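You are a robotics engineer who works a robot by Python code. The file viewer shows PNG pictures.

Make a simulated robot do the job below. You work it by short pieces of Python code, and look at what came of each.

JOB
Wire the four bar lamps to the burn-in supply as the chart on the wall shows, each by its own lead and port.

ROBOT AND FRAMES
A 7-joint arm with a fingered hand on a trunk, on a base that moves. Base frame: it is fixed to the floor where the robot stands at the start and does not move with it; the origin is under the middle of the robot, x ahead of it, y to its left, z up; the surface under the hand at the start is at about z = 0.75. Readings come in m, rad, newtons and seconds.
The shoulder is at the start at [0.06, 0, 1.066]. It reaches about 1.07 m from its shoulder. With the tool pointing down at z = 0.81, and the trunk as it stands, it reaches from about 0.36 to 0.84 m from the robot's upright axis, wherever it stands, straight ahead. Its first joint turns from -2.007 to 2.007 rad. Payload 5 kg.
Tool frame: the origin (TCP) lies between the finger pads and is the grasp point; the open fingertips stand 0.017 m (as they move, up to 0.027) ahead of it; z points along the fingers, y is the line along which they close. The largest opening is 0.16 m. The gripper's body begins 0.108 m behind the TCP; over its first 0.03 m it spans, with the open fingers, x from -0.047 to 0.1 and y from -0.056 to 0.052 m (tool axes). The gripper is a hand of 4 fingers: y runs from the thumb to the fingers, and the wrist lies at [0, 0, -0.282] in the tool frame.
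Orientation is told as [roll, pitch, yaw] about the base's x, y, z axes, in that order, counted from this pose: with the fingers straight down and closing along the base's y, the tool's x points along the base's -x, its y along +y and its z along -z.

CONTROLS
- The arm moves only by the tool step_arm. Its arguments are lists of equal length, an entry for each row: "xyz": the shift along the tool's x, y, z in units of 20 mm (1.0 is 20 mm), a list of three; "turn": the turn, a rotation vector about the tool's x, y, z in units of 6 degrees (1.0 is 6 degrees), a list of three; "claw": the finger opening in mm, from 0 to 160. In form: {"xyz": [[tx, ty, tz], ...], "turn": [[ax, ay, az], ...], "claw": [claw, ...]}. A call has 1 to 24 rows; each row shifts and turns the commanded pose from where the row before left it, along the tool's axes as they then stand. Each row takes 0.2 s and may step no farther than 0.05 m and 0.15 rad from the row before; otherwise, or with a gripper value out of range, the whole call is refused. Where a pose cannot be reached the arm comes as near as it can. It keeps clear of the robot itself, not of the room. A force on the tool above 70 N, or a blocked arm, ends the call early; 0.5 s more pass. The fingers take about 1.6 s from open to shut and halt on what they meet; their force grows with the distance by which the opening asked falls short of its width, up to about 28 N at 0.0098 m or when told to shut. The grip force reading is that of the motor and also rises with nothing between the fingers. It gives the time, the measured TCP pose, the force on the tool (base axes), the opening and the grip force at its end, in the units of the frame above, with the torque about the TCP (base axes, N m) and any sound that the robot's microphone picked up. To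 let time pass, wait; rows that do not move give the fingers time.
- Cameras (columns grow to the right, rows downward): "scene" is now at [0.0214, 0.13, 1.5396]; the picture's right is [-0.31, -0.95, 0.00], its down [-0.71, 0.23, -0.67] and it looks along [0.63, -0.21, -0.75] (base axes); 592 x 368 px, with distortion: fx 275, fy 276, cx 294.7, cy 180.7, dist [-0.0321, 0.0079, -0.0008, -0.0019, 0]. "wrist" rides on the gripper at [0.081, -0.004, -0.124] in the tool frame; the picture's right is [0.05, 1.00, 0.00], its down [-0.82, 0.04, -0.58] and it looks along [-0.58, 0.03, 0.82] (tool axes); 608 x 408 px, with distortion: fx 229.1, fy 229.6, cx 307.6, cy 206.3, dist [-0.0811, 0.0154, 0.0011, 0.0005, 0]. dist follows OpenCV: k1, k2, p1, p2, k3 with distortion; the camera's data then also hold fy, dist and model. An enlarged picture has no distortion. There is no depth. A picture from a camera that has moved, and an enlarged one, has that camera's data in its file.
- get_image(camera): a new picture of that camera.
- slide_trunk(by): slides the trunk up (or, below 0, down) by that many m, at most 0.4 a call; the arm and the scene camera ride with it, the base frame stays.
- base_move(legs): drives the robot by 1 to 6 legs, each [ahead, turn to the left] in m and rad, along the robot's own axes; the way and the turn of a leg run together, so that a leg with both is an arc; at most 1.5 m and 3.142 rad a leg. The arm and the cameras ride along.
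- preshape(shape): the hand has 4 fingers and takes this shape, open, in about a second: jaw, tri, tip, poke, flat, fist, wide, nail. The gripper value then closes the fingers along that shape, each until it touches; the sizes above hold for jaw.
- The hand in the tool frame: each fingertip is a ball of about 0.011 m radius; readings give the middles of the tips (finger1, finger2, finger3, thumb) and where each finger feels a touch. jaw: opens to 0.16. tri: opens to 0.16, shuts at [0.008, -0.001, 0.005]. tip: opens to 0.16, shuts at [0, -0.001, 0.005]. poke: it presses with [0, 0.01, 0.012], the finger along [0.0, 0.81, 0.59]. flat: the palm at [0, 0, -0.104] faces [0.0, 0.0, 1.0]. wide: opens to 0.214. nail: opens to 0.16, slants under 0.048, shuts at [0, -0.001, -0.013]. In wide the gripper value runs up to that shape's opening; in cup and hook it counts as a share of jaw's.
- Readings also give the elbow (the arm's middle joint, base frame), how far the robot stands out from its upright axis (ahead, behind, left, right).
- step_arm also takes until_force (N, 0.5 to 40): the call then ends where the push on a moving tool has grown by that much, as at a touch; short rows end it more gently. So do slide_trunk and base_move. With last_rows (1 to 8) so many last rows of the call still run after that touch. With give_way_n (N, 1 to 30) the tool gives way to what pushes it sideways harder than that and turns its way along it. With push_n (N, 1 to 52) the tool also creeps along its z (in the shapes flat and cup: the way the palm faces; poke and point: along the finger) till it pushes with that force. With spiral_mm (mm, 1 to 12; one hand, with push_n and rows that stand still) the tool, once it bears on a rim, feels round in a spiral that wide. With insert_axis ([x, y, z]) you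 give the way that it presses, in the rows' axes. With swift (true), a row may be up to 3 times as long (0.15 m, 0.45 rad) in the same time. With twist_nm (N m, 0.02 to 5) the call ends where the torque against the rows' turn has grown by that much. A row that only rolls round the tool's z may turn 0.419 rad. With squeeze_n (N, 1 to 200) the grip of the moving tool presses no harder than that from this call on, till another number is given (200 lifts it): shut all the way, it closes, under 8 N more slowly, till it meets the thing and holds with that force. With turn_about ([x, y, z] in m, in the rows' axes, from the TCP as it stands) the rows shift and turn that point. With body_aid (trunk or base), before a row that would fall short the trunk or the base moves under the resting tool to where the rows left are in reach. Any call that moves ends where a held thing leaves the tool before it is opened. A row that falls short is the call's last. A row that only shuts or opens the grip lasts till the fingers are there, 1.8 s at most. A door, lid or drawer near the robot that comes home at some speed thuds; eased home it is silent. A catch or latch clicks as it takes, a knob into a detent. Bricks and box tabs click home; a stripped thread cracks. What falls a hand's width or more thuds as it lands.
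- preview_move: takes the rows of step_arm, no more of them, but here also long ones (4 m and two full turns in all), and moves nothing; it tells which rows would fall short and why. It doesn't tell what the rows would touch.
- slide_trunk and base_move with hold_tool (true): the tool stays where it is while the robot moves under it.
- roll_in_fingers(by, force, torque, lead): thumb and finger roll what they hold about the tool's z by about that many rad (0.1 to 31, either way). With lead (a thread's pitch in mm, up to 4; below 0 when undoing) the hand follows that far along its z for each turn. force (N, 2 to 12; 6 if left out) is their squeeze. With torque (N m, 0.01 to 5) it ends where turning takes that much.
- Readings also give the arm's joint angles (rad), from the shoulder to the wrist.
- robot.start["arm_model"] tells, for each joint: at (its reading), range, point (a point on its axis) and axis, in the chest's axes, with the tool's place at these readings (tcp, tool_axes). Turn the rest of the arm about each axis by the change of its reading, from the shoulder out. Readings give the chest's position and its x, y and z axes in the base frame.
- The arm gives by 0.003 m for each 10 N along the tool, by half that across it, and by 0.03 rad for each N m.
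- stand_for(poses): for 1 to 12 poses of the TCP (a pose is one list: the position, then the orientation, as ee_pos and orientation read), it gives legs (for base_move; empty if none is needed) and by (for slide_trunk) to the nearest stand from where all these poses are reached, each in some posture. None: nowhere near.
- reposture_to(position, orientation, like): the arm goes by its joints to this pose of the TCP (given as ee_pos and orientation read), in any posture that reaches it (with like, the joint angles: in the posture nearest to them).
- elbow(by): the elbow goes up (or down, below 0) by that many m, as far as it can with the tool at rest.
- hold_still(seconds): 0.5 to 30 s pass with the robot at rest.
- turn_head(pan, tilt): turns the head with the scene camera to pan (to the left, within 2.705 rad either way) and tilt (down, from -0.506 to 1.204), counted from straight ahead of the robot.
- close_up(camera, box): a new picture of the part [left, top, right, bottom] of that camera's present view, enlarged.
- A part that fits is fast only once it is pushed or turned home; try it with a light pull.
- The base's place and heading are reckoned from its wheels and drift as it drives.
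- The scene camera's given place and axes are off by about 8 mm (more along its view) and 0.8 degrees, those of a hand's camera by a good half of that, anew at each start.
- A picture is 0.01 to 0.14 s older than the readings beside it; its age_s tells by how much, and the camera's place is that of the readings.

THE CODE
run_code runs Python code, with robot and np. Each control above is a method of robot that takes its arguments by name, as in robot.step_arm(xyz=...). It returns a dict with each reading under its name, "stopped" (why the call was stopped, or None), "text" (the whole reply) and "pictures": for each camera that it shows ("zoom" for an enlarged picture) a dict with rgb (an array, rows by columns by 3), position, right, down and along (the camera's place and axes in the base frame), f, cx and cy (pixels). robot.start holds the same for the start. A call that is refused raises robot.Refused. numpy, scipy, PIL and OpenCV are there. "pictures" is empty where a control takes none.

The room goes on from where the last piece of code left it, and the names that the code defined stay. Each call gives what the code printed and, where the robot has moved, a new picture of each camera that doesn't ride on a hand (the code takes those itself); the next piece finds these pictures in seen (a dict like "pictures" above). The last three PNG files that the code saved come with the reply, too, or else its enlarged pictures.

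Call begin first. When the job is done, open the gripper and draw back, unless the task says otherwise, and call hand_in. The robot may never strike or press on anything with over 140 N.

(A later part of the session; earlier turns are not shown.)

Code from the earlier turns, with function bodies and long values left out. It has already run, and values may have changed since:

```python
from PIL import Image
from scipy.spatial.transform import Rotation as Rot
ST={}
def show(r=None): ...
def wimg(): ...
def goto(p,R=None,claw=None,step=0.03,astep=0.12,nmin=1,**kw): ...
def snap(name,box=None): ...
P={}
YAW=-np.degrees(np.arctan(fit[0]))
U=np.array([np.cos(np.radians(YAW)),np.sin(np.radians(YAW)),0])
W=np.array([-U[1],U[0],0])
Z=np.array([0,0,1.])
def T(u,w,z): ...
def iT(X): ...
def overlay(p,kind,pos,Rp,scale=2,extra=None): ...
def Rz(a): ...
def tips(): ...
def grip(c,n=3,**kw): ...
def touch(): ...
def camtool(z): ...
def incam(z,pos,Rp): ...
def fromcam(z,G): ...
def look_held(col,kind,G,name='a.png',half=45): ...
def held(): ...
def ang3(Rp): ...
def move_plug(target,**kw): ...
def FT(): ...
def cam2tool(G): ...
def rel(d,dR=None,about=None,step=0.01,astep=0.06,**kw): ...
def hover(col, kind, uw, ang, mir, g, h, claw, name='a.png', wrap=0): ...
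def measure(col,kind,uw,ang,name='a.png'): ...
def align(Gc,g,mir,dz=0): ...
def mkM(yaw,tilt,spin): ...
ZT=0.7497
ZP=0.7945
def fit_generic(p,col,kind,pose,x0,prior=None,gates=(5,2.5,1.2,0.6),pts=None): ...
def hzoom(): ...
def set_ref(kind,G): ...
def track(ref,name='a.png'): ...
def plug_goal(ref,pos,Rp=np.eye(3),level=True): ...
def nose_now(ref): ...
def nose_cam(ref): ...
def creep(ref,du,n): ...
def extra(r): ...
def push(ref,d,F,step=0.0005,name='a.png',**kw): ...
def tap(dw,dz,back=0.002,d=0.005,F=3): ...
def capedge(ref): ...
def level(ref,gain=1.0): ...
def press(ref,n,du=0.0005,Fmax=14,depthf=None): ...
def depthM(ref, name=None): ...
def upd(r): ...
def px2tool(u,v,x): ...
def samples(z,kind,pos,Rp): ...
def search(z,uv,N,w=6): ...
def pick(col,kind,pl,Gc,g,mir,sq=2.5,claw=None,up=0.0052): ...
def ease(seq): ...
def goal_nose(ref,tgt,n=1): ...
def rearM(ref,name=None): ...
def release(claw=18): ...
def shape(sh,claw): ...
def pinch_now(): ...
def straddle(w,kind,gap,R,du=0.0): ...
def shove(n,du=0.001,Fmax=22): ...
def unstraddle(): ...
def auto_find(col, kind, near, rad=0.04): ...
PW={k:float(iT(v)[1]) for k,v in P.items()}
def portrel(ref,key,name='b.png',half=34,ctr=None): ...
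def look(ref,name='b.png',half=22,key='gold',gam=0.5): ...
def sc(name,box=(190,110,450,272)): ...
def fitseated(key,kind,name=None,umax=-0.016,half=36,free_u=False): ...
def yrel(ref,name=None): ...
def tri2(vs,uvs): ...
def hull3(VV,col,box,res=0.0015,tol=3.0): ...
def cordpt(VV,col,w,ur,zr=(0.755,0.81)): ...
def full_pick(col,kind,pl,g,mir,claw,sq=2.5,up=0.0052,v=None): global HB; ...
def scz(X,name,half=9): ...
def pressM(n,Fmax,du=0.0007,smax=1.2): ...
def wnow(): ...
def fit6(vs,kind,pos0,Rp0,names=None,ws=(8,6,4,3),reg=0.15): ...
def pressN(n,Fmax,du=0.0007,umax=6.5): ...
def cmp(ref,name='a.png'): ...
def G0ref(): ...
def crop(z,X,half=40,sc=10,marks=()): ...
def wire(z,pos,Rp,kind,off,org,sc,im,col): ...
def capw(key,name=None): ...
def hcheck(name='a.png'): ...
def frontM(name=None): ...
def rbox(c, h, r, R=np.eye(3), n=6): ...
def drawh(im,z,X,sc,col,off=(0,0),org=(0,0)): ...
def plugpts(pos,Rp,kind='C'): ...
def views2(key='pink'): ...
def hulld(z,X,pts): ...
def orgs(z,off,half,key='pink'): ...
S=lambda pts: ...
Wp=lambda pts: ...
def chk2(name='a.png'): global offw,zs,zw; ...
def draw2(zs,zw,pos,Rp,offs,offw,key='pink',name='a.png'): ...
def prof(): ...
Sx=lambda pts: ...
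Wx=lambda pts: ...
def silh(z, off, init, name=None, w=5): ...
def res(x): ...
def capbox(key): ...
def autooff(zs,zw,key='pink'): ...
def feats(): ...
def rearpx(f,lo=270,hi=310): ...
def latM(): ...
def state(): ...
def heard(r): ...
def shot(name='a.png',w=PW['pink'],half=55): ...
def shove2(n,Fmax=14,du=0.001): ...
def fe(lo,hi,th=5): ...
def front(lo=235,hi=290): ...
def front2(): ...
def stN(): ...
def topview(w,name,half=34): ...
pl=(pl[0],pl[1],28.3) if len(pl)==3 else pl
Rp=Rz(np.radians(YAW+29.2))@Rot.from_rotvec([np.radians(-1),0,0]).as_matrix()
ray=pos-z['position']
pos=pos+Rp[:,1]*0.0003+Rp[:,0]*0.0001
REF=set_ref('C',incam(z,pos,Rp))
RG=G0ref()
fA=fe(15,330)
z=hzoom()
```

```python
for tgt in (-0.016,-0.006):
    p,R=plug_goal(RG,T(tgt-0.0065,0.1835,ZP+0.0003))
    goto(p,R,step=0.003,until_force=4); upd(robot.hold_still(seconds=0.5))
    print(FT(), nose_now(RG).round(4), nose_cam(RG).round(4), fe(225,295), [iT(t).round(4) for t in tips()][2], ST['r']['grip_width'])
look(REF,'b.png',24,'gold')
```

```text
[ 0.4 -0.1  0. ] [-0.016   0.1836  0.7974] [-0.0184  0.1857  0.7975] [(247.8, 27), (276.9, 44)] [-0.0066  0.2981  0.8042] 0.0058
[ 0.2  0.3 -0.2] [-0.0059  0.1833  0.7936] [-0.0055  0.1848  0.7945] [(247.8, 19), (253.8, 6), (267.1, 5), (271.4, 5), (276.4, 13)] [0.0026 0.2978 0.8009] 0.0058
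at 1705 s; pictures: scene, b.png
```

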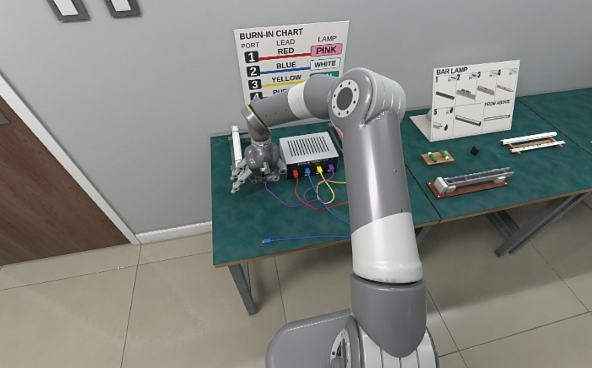

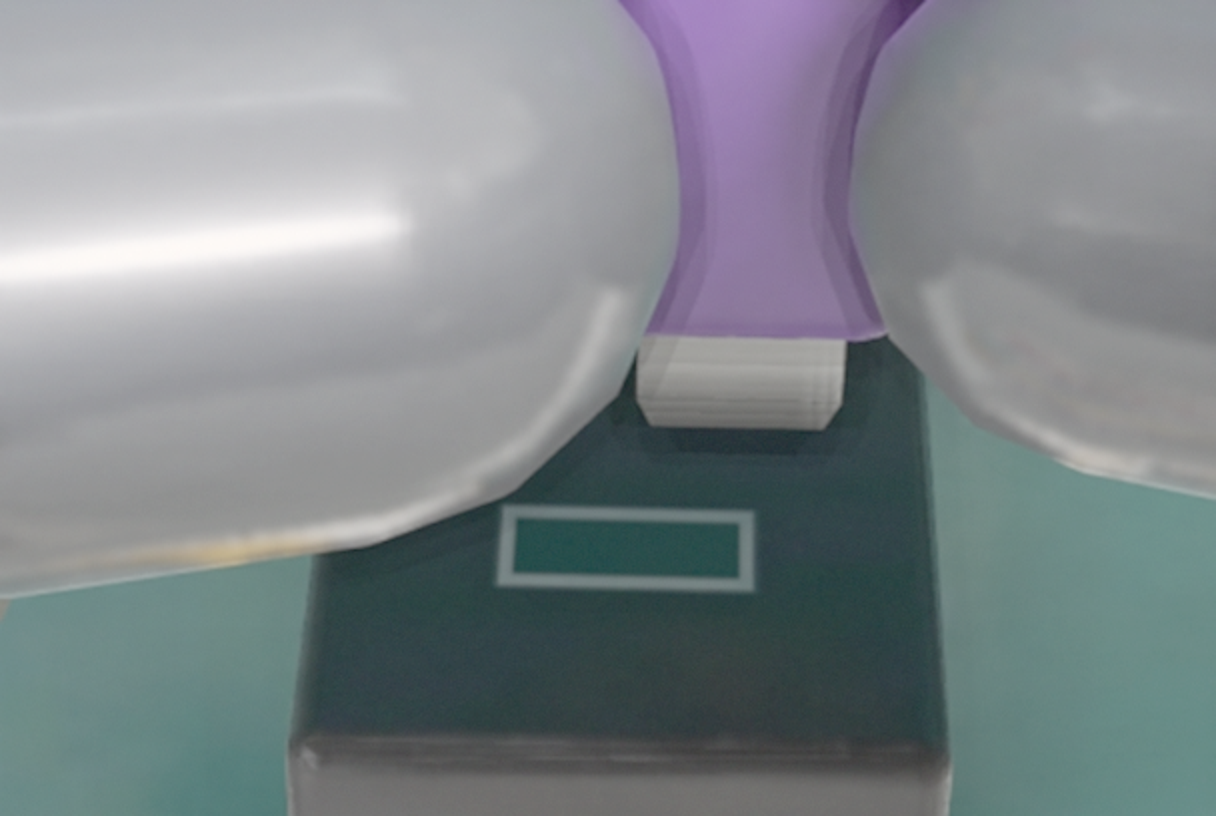

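```python
rel(U*0.002-W*0.0043+np.array([0,0,0.0003]),step=0.0015); upd(robot.hold_still(seconds=0.5))
print(FT(), nose_now(RG).round(4), nose_cam(RG).round(4), fe(225,295), [iT(t).round(4) for t in tips()][2], ST['r']['grip_width']); show()
look(REF,'b.png',20,'gold')
```

```text
[-0.2  2.  -0.2] [-0.0039  0.1788  0.7943] [-0.0062  0.1797  0.7946] [(247.7, 16), (253.7, 6), (267.1, 6), (271.4, 5), (276.4, 10), (290.8, 15), (294.5, 12)] [0.0035 0.2952 0.8034] 0.0058
t 1706.3 p [0.7808, 0.031, 0.7944] o [ 1.1 -0.3 -5.6] F [0.9, 2.2, -0.1] T [0.0, -0.02, 0.04] w 0.0058 gf 2.6 stop None
at 1706 s; pictures: scene, b.png
```

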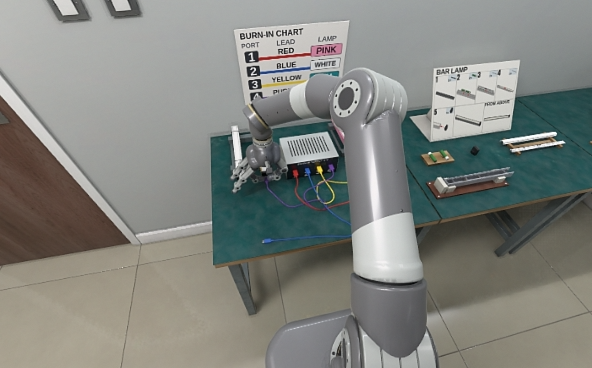

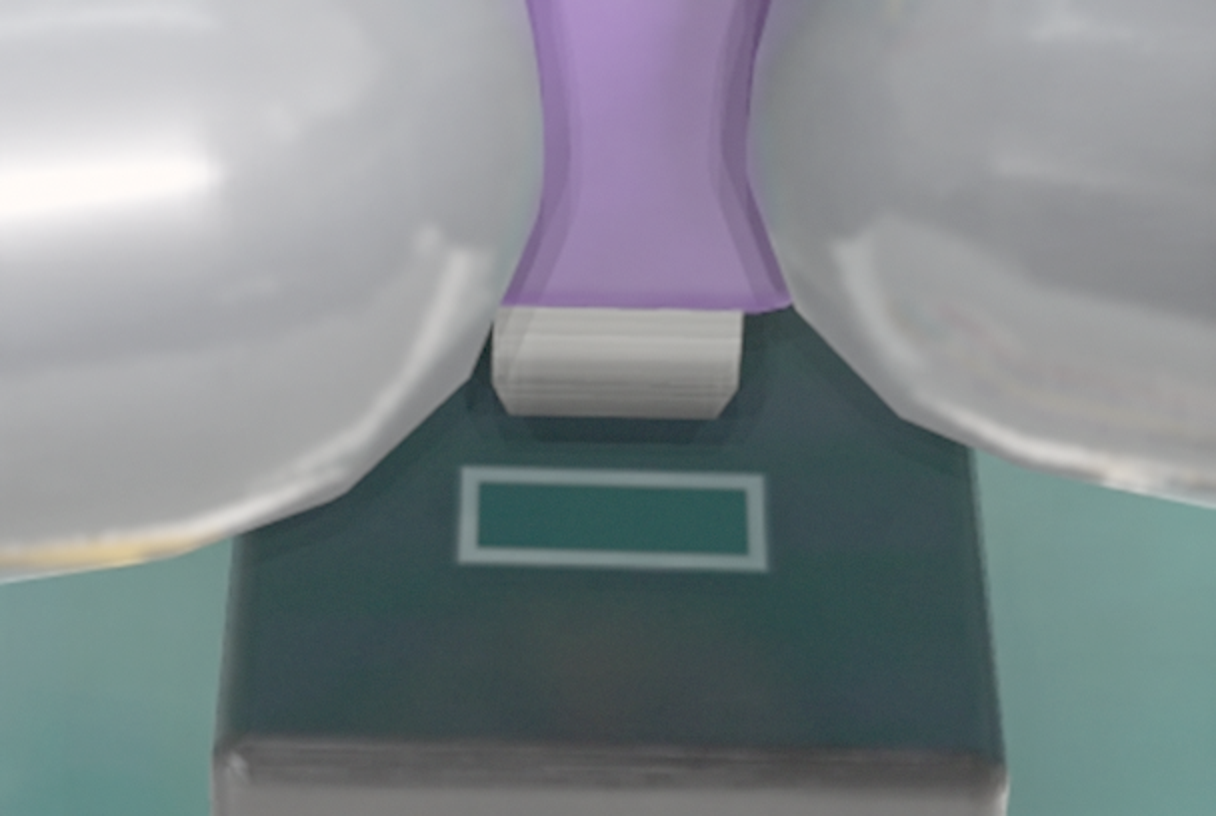

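```python
def stG():
    upd(robot.hold_still(seconds=0.5))
    print('F',FT(),'FK',(nose_now(RG)*1000).round(1),'cam',(nose_cam(RG)*1000).round(1),fe(235,300,8),'idle',(iT(tips()[2])*1000).round(1),'w',ST['r']['grip_width'],heard(ST['r']))
rel(U*0.0013); stG()
rel(U*0.0013); stG()
look(REF,'b.png',20,'gold')
```

```text
F [-0.6  1.5  0.2] FK [ -2.1 179.9 796.2] cam [ -3.4 179.9 795.1] [(247.7, 15), (286.3, 8)] idle [  5.2 296.2 805.8] w 0.0058 []
F [-0.6  1.2  0.8] FK [ -2.1 180.3 795.9] cam [ -2.1 178.7 795.3] [(247.7, 14), (295.1, 17), (298.8, 16)] idle [  5.4 296.6 805.5] w 0.0058 []
at 1708 s; pictures: scene, b.png
```

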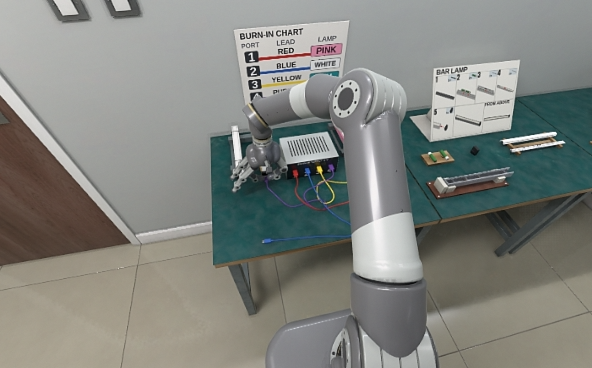

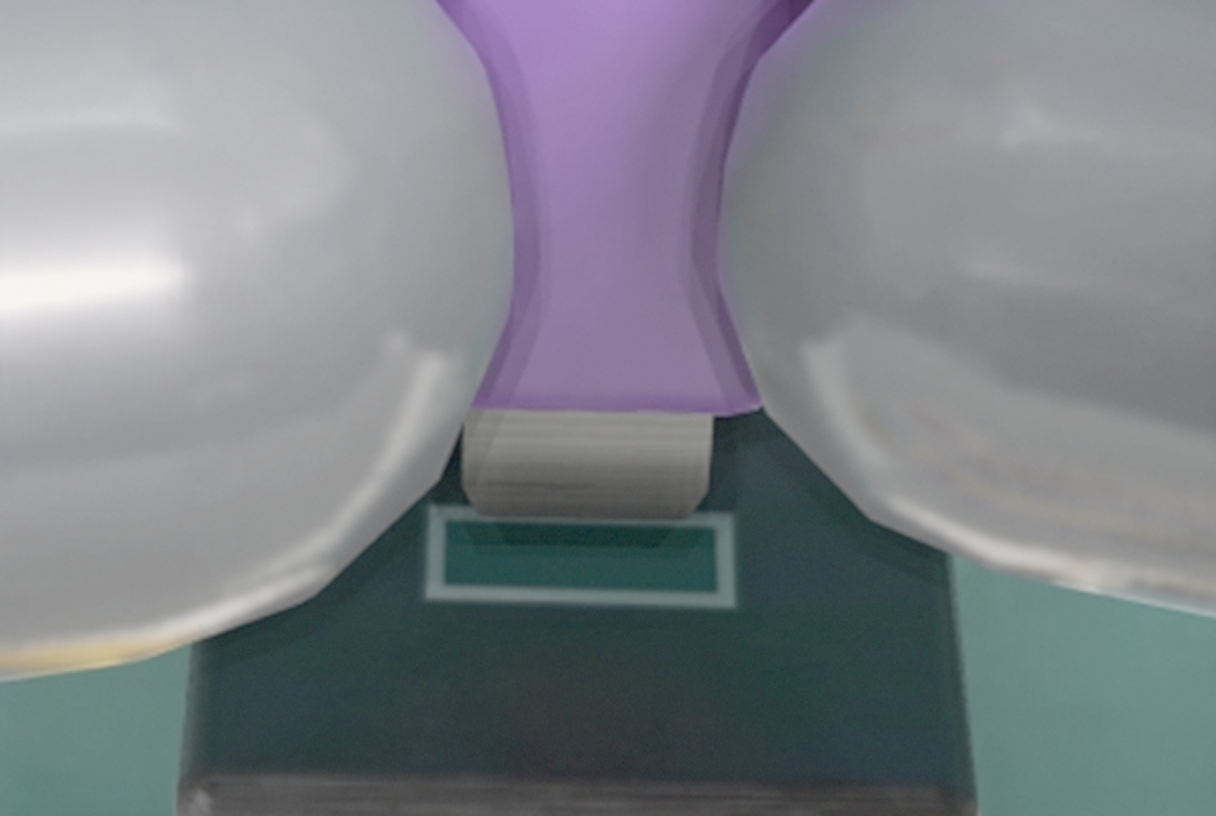

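```python
rel(U*0.0006+np.array([0,0,-0.001])); stG()
rel(U*0.001); stG()
look(REF,'b.png',20,'gold'); show()
```

```text
F [-0.7  1.1  0.6] FK [ -1.1 179.9 794.9] cam [ -2.4 179.6 794.9] [(248.3, 13), (293.6, 11), (297.2, 13)] idle [  6.4 296.2 804.6] w 0.0058 []
F [-0.4  0.8  0.7] FK [1.000e-01 1.801e+02 7.965e+02] cam [-1.000e-01  1.799e+02  7.936e+02] [(248.5, 15)] idle [  7.3 296.5 806. ] w 0.0058 []
t 1710.0 p [0.7849, 0.0319, 0.7966] o [ 1.3 -0.3 -5.6] F [-0.4, 0.3, -0.5] T [0.07, -0.03, 0.07] w 0.0058 gf 2.6 stop None
at 1710 s; pictures: scene, b.png
```

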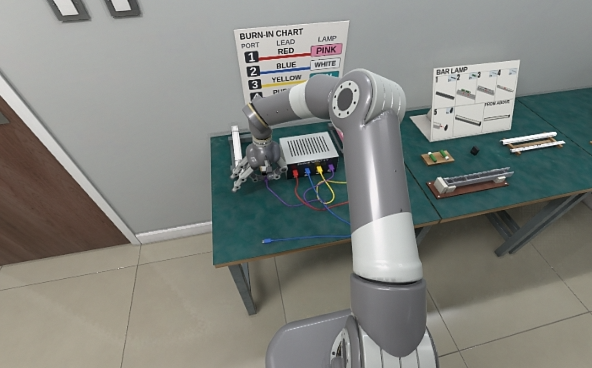

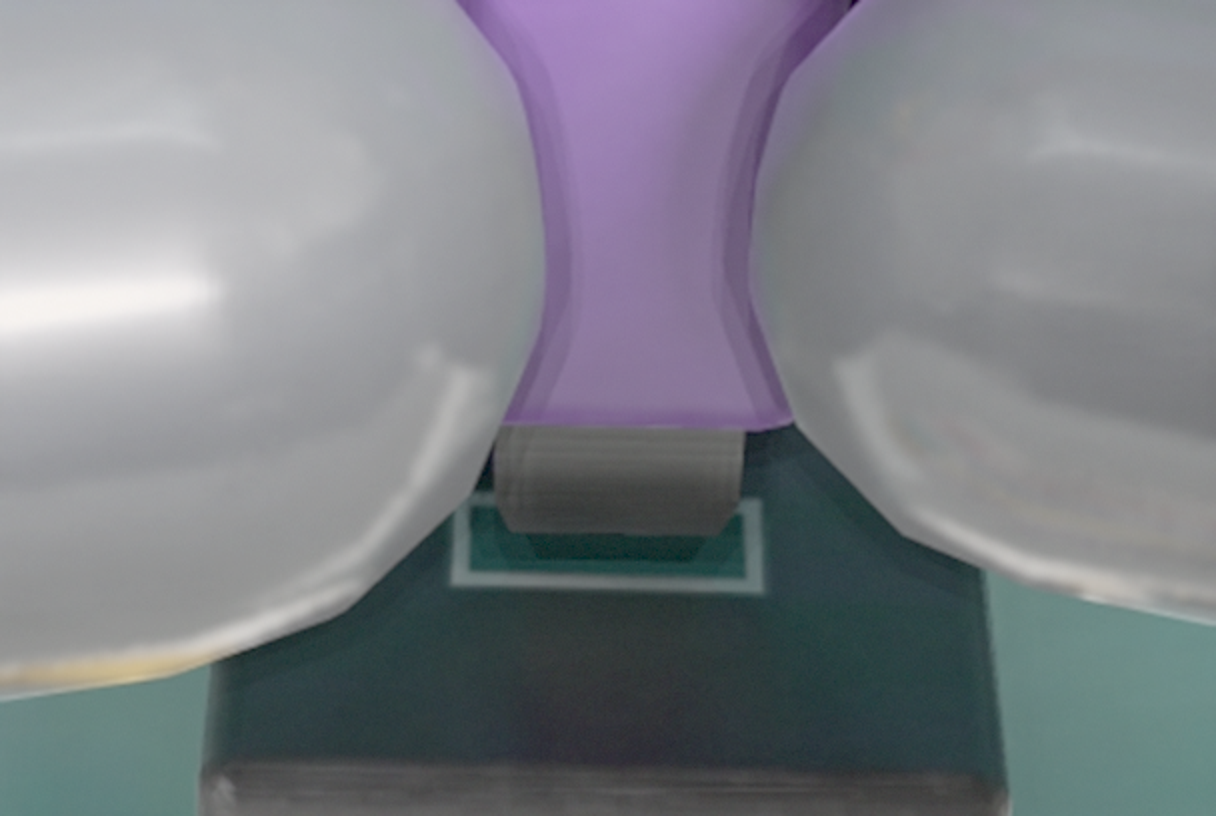

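```python
def stG():
    upd(robot.hold_still(seconds=0.5))
    np.set_printoptions(suppress=True)
    print('F',FT(),'FK',(nose_now(RG)*1000).round(1),'cam',(nose_cam(RG)*1000).round(1),fe(225,300,7),'idle',(iT(tips()[2])*1000).round(1),'w',ST['r']['grip_width'],heard(ST['r']))
for i in range(2):
    rel(U*0.0008+np.array([0,0,-0.0002])); stG()
    if FT()[0]<-1.8: break
look(REF,'b.png',20,'gold'); show()
```

```text
F [-0.2  1.1  0.8] FK [ -0.  180.1 796.4] cam [ -0.1 179.9 793.6] [(248.4, 15)] idle [  7.6 296.4 806.1] w 0.0058 []
F [-0.5  1.   0.5] FK [  0.4 180.1 794.5] cam [  1.3 179.8 795. ] [(260.6, 18), (264.0, 15), (281.4, 12), (285.0, 17)] idle [  8.  296.4 804.2] w 0.0057 []
t 1711.8 p [0.7852, 0.0319, 0.7947] o [ 1.4 -0.2 -5.7] F [0.5, 1.1, 0.7] T [0.06, -0.01, 0.09] w 0.0057 gf 3.0 stop None
at 1712 s; pictures: scene, b.png
```

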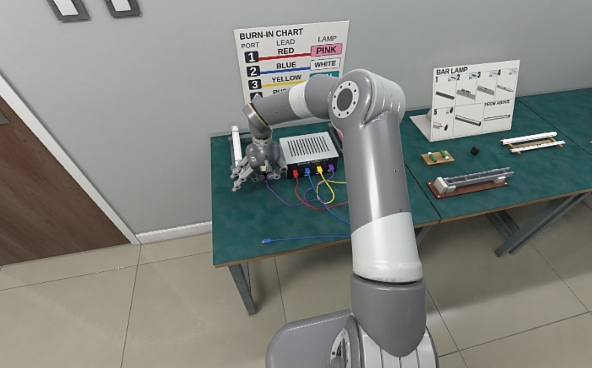

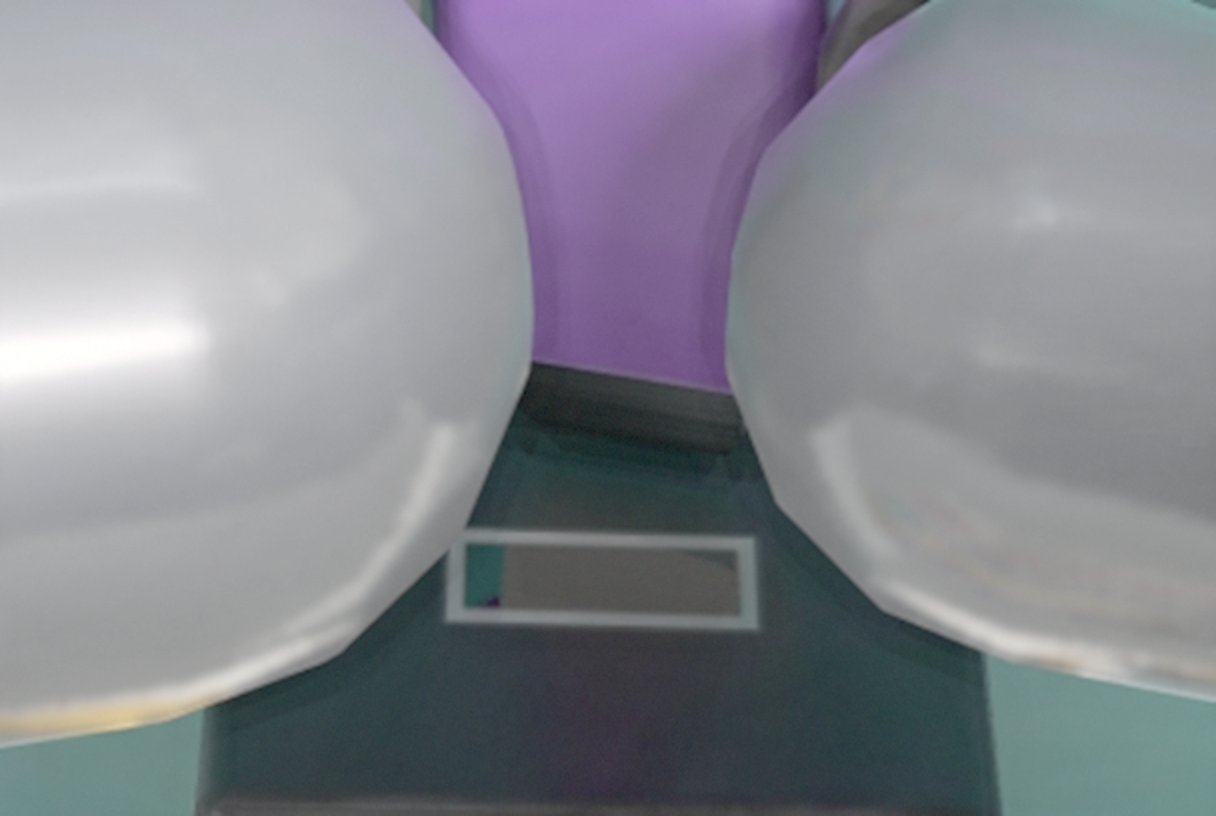

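```python
z=hzoom(); Image.fromarray((255*(z['rgb']/255.)**0.6).astype(np.uint8)).resize((1216,816),Image.BICUBIC).save('a.png')
print(ST['r']['text'])
scz(P['gold']-U*0.015,'c.png',14)
```

```text
time: 1711.8
ee_pos: [0.7852, 0.0319, 0.7947]
orientation: [0.024, -0.003, -0.1]
contact_force: [0.5, 1.1, 0.7]
mean force: [-0.44, 1.01, 0.5]
ft_torque: [0.06, -0.01, 0.09]
grip_width: 0.0057
gripper_force: 3.0
shape: nail
fingertips: [[0.03, 0.1123, -0.0061], [0.0001, 0.0123, -0.0127], [-0.03, 0.115, -0.0067], [0.0003, -0.0175, -0.0132]]
touch: [-, [0.0045, 0.0054, -0.0031], [-0.0301, 0.102, -0.0086], [0.0049, -0.0084, -0.0012]]
joint angles: [0.234, 0.916, 0.625, 1.454, -0.88, 1.112, -1.339]
elbow: [0.4667, -0.1011, 1.2752]
trunk travel left (down, up): [-0.673, 0.317]
robot x, y, heading: [0.0867, -0.01, -0.105]
stands out: [0.745, 0.302, 0.345, 0.345]
chest position: [0.0902, -0.0087, 1.0636]
chest axes: [[0.9945, -0.1044, 0.0], [0.1044, 0.9945, -0.0001], [0.0, 0.0001, 1.0]]
head pan, tilt: [-0.202, 0.85]
at 1712 s; pictures: a.png, c.png
```

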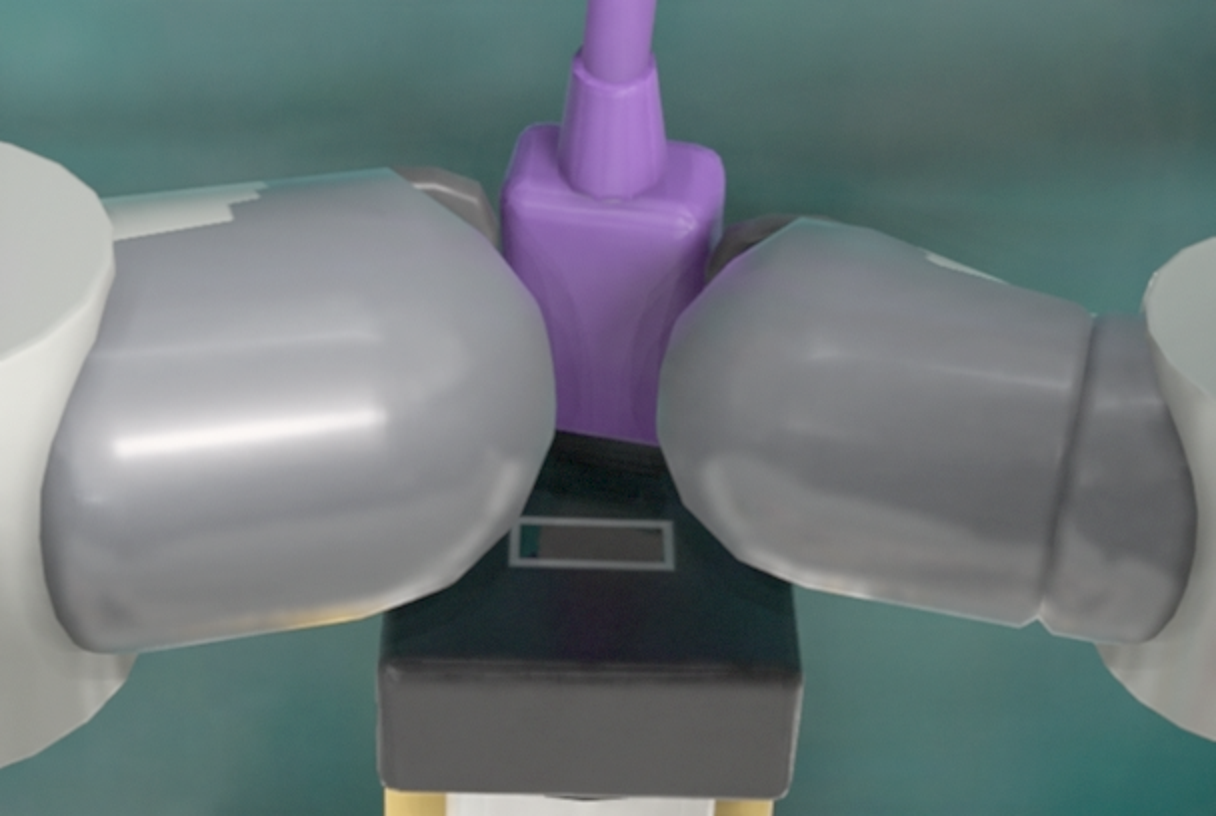

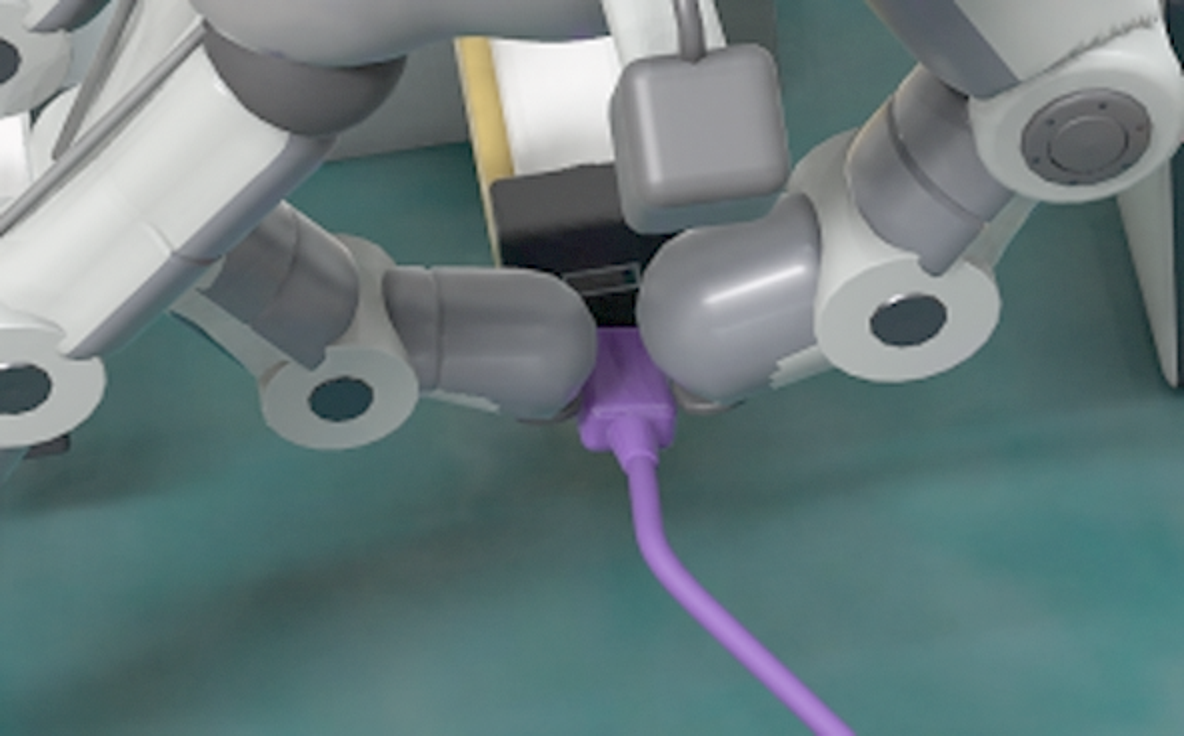

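```python
rel(-U*0.004+W*0.001,step=0.001); rel(-U*0.010+W*0.002,step=0.002); stG()
z=hzoom(); pos0,Rp0=fromcam(z,REF['G0'])
piv=pos0-Rp0[:,0]*0.0155
Rp1=Rp0@Rot.from_rotvec(np.radians([10,0,0])).as_matrix()@Rot.from_rotvec(np.radians([0,10,0])).as_matrix()
pos1=piv+Rp1[:,0]*0.0145-Z*0.0005
pos,Rp=fit6([z],'C',pos1,Rp1,['a.png'],ws=(10,8,6,4,3),reg=0.08)
print(iT(pos0),ang3(Rp0))
```

```text
F [-0.   0.  -0.1] FK [-13.4 181.9 793.7] cam [-13.1 182.7 793.9] [(233.9, 9), (272.6, 13)] idle [ -5.9 295.7 800.5] w 0.0055 []
fit [-0.0197  0.1836  0.7886] [7.1 6.2 0.9] mad 0.47 [0. 0.]
[-0.01963255  0.18268026  0.79384245] [ 0.3 -0.4  0.2]
at 1715 s; pictures: scene, a.png
```

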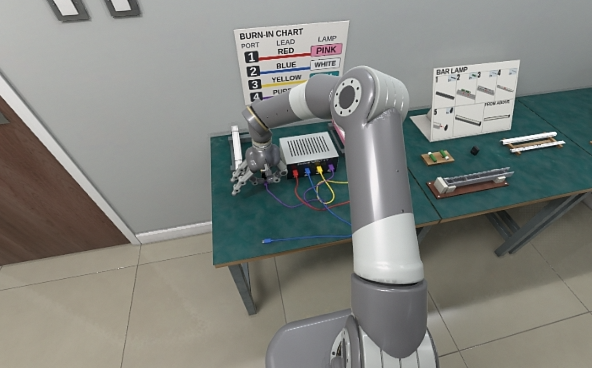

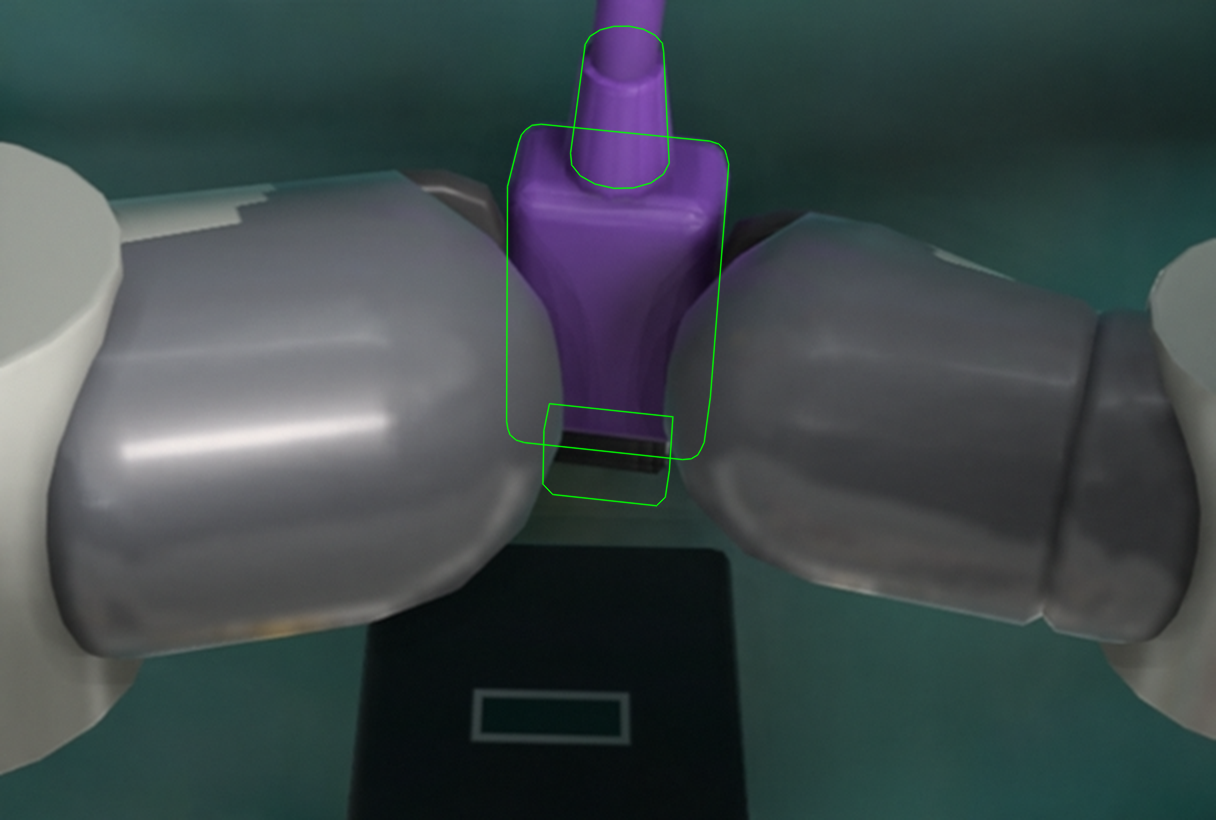

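```python
rel(-U*0.025,step=0.003)
rel(-Z*(ST['p'][2]-(ZT+0.014)),step=0.003); show()
r=rel(-Z*0.010,step=0.001,until_force=1.5); show(); upd(robot.hold_still(seconds=0.5)); print(FT(),ST['r']['grip_width'])
z=hzoom(); Image.fromarray((255*(z['rgb']/255.)**0.6).astype(np.uint8)).resize((1216,816),Image.BICUBIC).save('a.png')
```

```text
t 1719.5 p [0.748, 0.0382, 0.7652] o [ 1.1 -0.3 -5.8] F [0.5, 0.2, -0.1] T [0.0, 0.02, -0.01] w 0.0055 gf 2.3 stop None
t 1722.3 p [0.7473, 0.0375, 0.7548] o [ 1.1 -0.3 -5.8] F [0.6, -0.3, 1.0] T [0.01, 0.02, -0.04] w 0.0054 gf 2.9 stop None
[ 0.  -0.5  0.6] 0.0054
at 1723 s; pictures: scene, a.png
```

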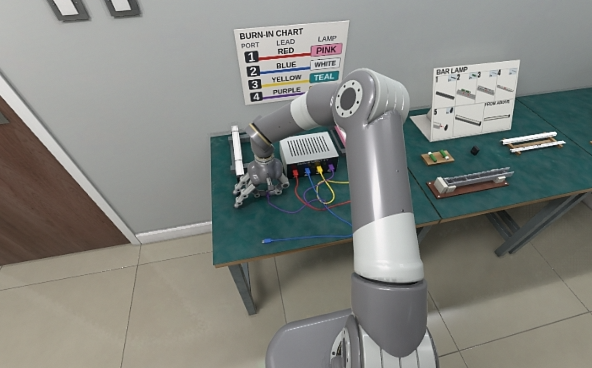

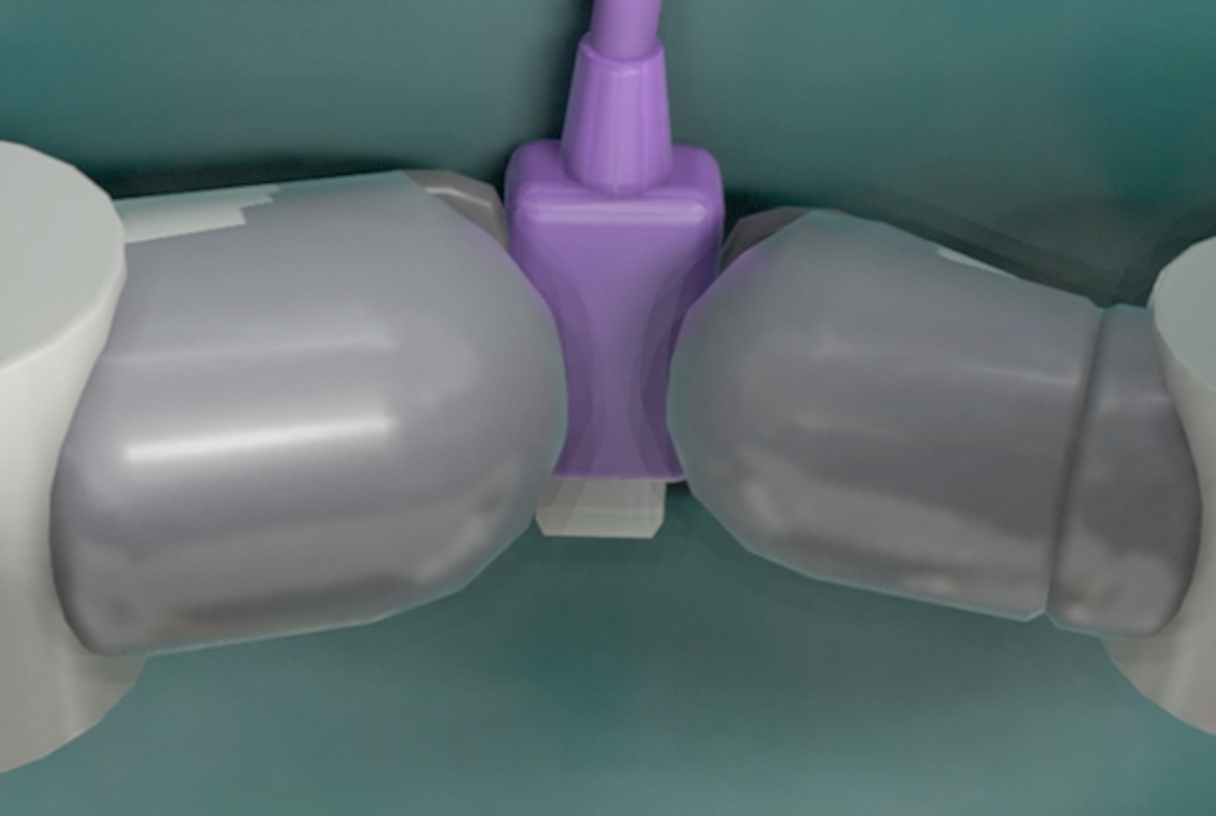

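```python
rel(-Z*0.001); grip(18,5); q=nose_now(RG); print(q)
rel(Z*0.02,step=0.004)
pl,Gc=hover('purple','C',np.array([q[0]-0.0075,q[1]]),0,False,0.016,0.03,18,'b.png')
print(iT(pl[0]),pl[2])
REF=full_pick('purple','C',pl,0.016,False,18,sq=2.6,up=0.004); RG=G0ref()
print(fe(225,300))
```

```text
[-0.03857486  0.18335057  0.75498603]
purple C front at [-0.0459  0.1809  0.7532] ang -14.2 n 411 rms 0.23
[-0.04593728  0.18085065  0.7532    ] -14.189873148699393
STOP stopped in row 3: the force on the tool changed by as much as was asked; the commanded pose now lies on the row's line, as far along as the tool got
purple C front at [-0.0449  0.1819  0.7532] ang -14.0 n 442 rms 0.24
align mm [-0.6 -0.9 18.3] dyaw -1.4
purple C front at [-0.0456  0.1804  0.7532] ang -13.9 n 451 rms 0.24
align mm [-0.9 -2.3 10. ] dyaw -0.7
STOP stopped in row 11: the force on the tool changed by as much as was asked; the commanded pose now lies on the row's line, as far along as the tool got
t 1734.5 p [0.7439, 0.0403, 0.7568] o [  0.4  -0.7 -19.5] F [-2.8, -0.8, -0.6] T [-0.02, -0.1, 0.26] w 0.018 gf 0.1 stop stopped in row 11: the force on the tool changed by as much as was asked; the commanded pose now lies on the row's line, as far along as the tool got
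['touch: [-, -, [-0.0402, 0.1099, -0.035], -]']
t 1736.4 p [0.7443, 0.0403, 0.7567] o [  0.2  -0.7 -19.6] F [-2.3, -1.0, 0.6] T [-0.06, 0.03, 0.21] w 0.0047 gf 2.9 stop None
[[0.0299, 0.1151, -0.0072], [0.0007, 0.013, -0.0105], [-0.0299, 0.1152, -0.0075], [0.0003, -0.016, -0.0144]] ['touch: [-, [-0.0002, 0.0058, -0.0018], [-0.0389, 0.1094, -0.018], [-0.0008, -0.0073, -0.0015]]']
purple C front at [-0.0459  0.1807  0.7532] ang -14.7 n 283 rms 0.27
in tool [-17.9  -1.7   1.6]
[(257.9, 16), (285.1, 18)]
at 1736 s; pictures: scene, b.png, a.png
```

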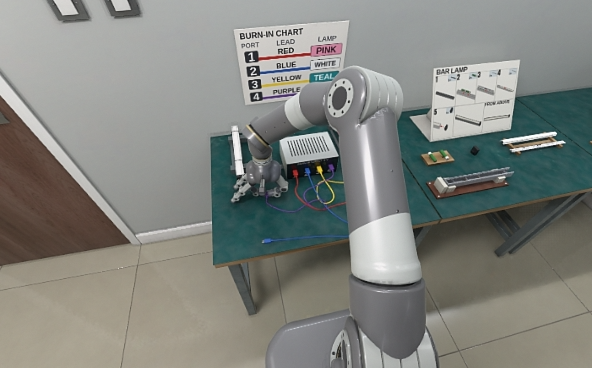

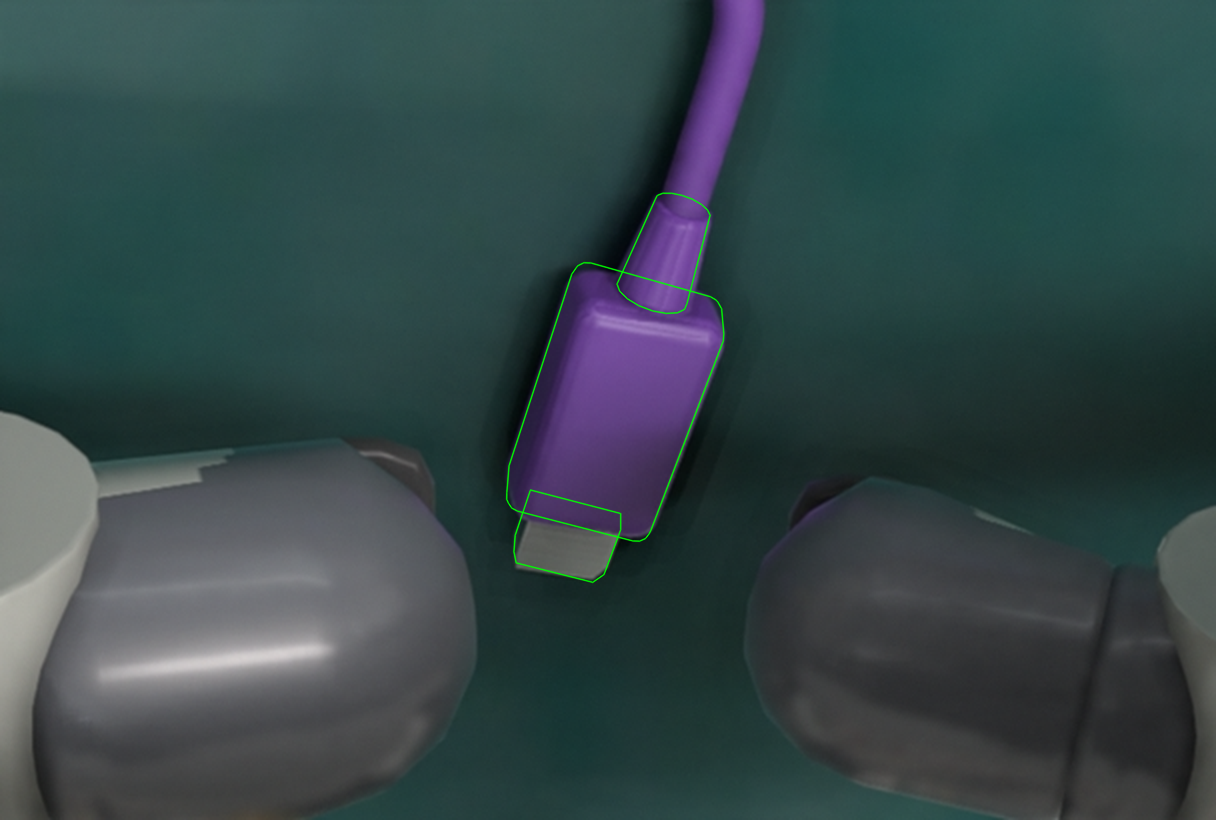

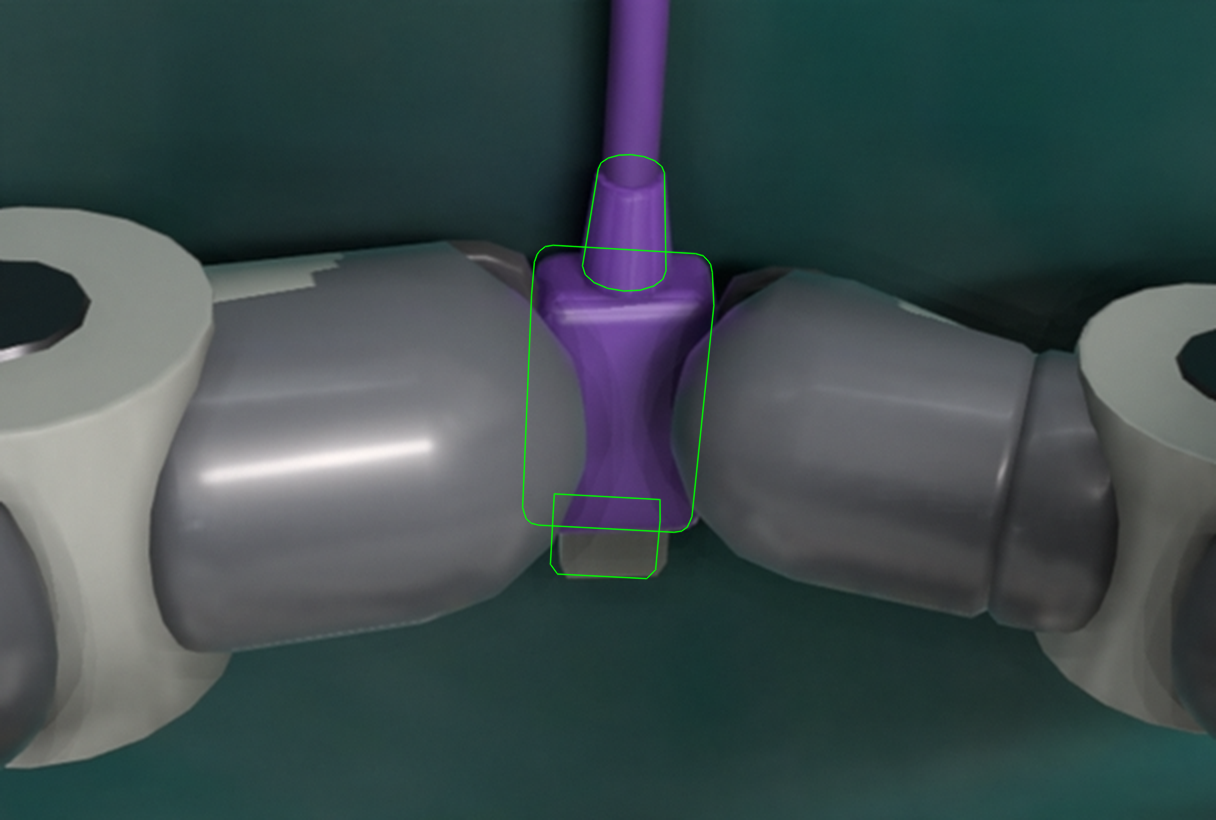

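```python
rel(-U*0.03,step=0.003); show(); q=nose_now(REF); print(q)
grip(18,5); rel(Z*0.02,step=0.004)
pl,Gc=hover('purple','C',np.array([q[0]-0.0065,q[1]+0.002]),-14,False,0.016,0.025,18,'b.png')
print(iT(pl[0]),pl[2])
```

```text
t 1738.8 p [0.7146, 0.0436, 0.757] o [  0.4  -0.8 -19.8] F [0.3, -0.5, 0.4] T [-0.04, 0.0, -0.02] w 0.0045 gf 2.8 stop None
[-0.06980098  0.178247    0.7556413 ]
purple C front at [-0.0755  0.1812  0.7532] ang -15.7 n 400 rms 0.25
[-0.07550482  0.1811691   0.7532    ] -15.7307146107544
at 1743 s; pictures: scene, b.png
```

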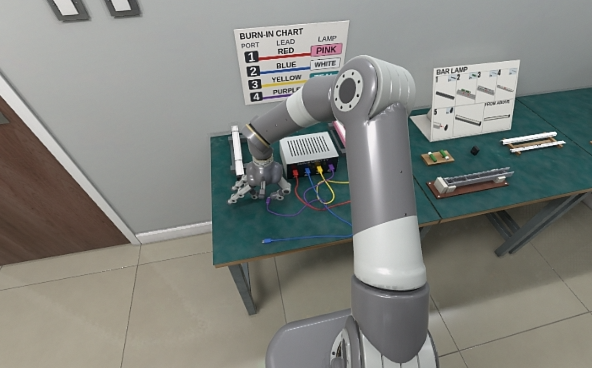

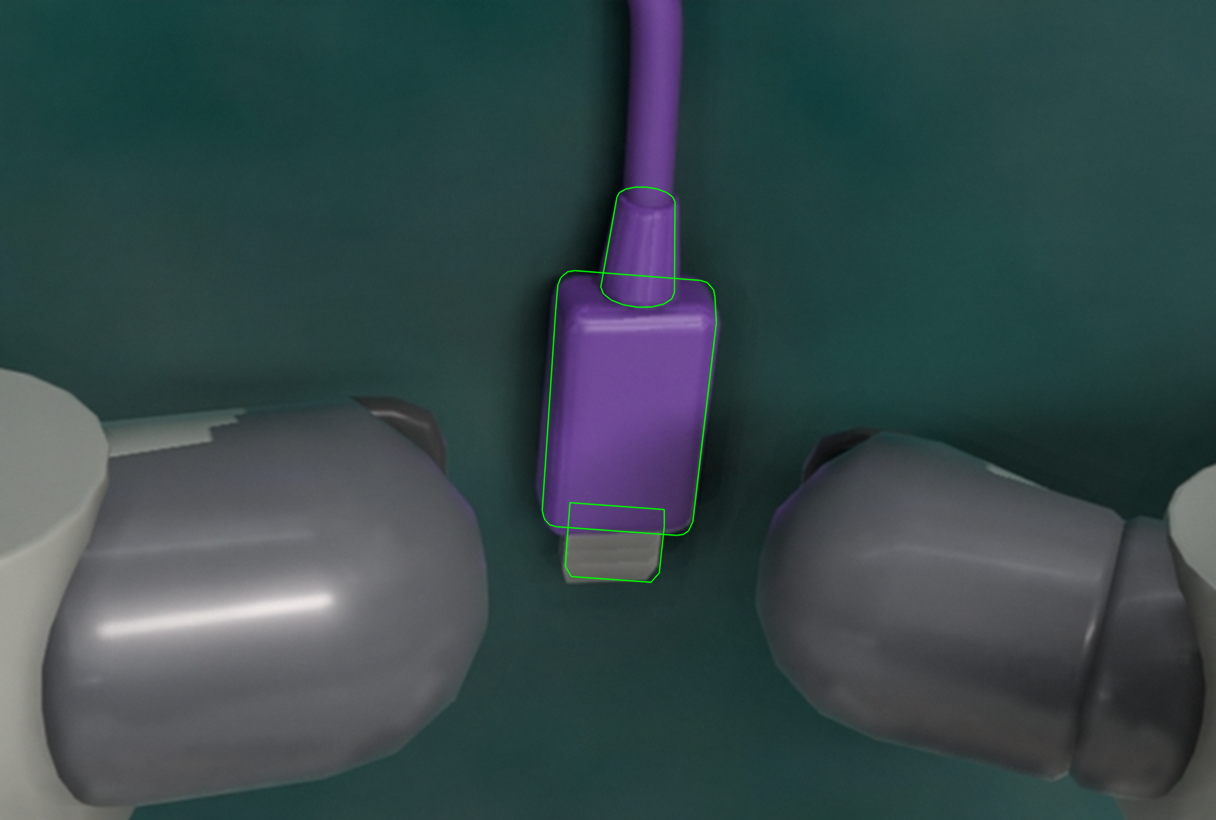

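```python
REF=full_pick('purple','C',pl,0.016,False,18,sq=2.6,up=0.004); RG=G0ref()
print(fe(225,300))
z=hzoom(); Image.fromarray((255*(z['rgb']/255.)**0.6).astype(np.uint8)).resize((1216,816),Image.BICUBIC).save('b.png')
```

```text
purple C front at [-0.0742  0.1816  0.7532] ang -15.8 n 441 rms 0.24
align mm [ 1.  -0.9 18.5] dyaw -0.1
purple C front at [-0.0756  0.1819  0.7532] ang -16.1 n 435 rms 0.24
align mm [ 0.1 -0.1  9. ] dyaw -0.0
STOP stopped in row 17: the force on the tool changed by as much as was asked; the commanded pose now lies on the row's line, as far along as the tool got
t 1750.2 p [0.7178, 0.0446, 0.7496] o [ -0.1   0.1 -22.1] F [-0.7, -0.6, 1.3] T [0.03, 0.01, 0.02] w 0.0185 gf 0.0 stop stopped in row 17: the force on the tool changed by as much as was asked; the commanded pose now lies on the row's line, as far along as the tool got
['touch: [-, [0.0005, 0.0195, -0.0022], -, [0.0006, -0.0228, -0.0005]]']
t 1753.4 p [0.7168, 0.0458, 0.7528] o [  0.1   0.1 -22.1] F [-0.3, 0.4, 1.6] T [0.11, -0.02, 0.01] w 0.0068 gf 2.7 stop None
[[0.0295, 0.1136, -0.0076], [0.0004, 0.0128, -0.0122], [-0.0305, 0.1144, -0.0072], [0.0001, -0.0158, -0.0145]] ['touch: [[0.0303, 0.1148, 0.0031], [0.0, 0.0043, -0.0044], [-0.0299, 0.1148, 0.003], [-0.0003, -0.0087, -0.0032]]']
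purple C front at [-0.0774  0.1822  0.7532] ang -17.2 n 302 rms 0.24
in tool [-16.2  -1.5  -1.1]
[(260.3, 23), (289.0, 31)]
at 1753 s; pictures: scene, a.png, b.png
```

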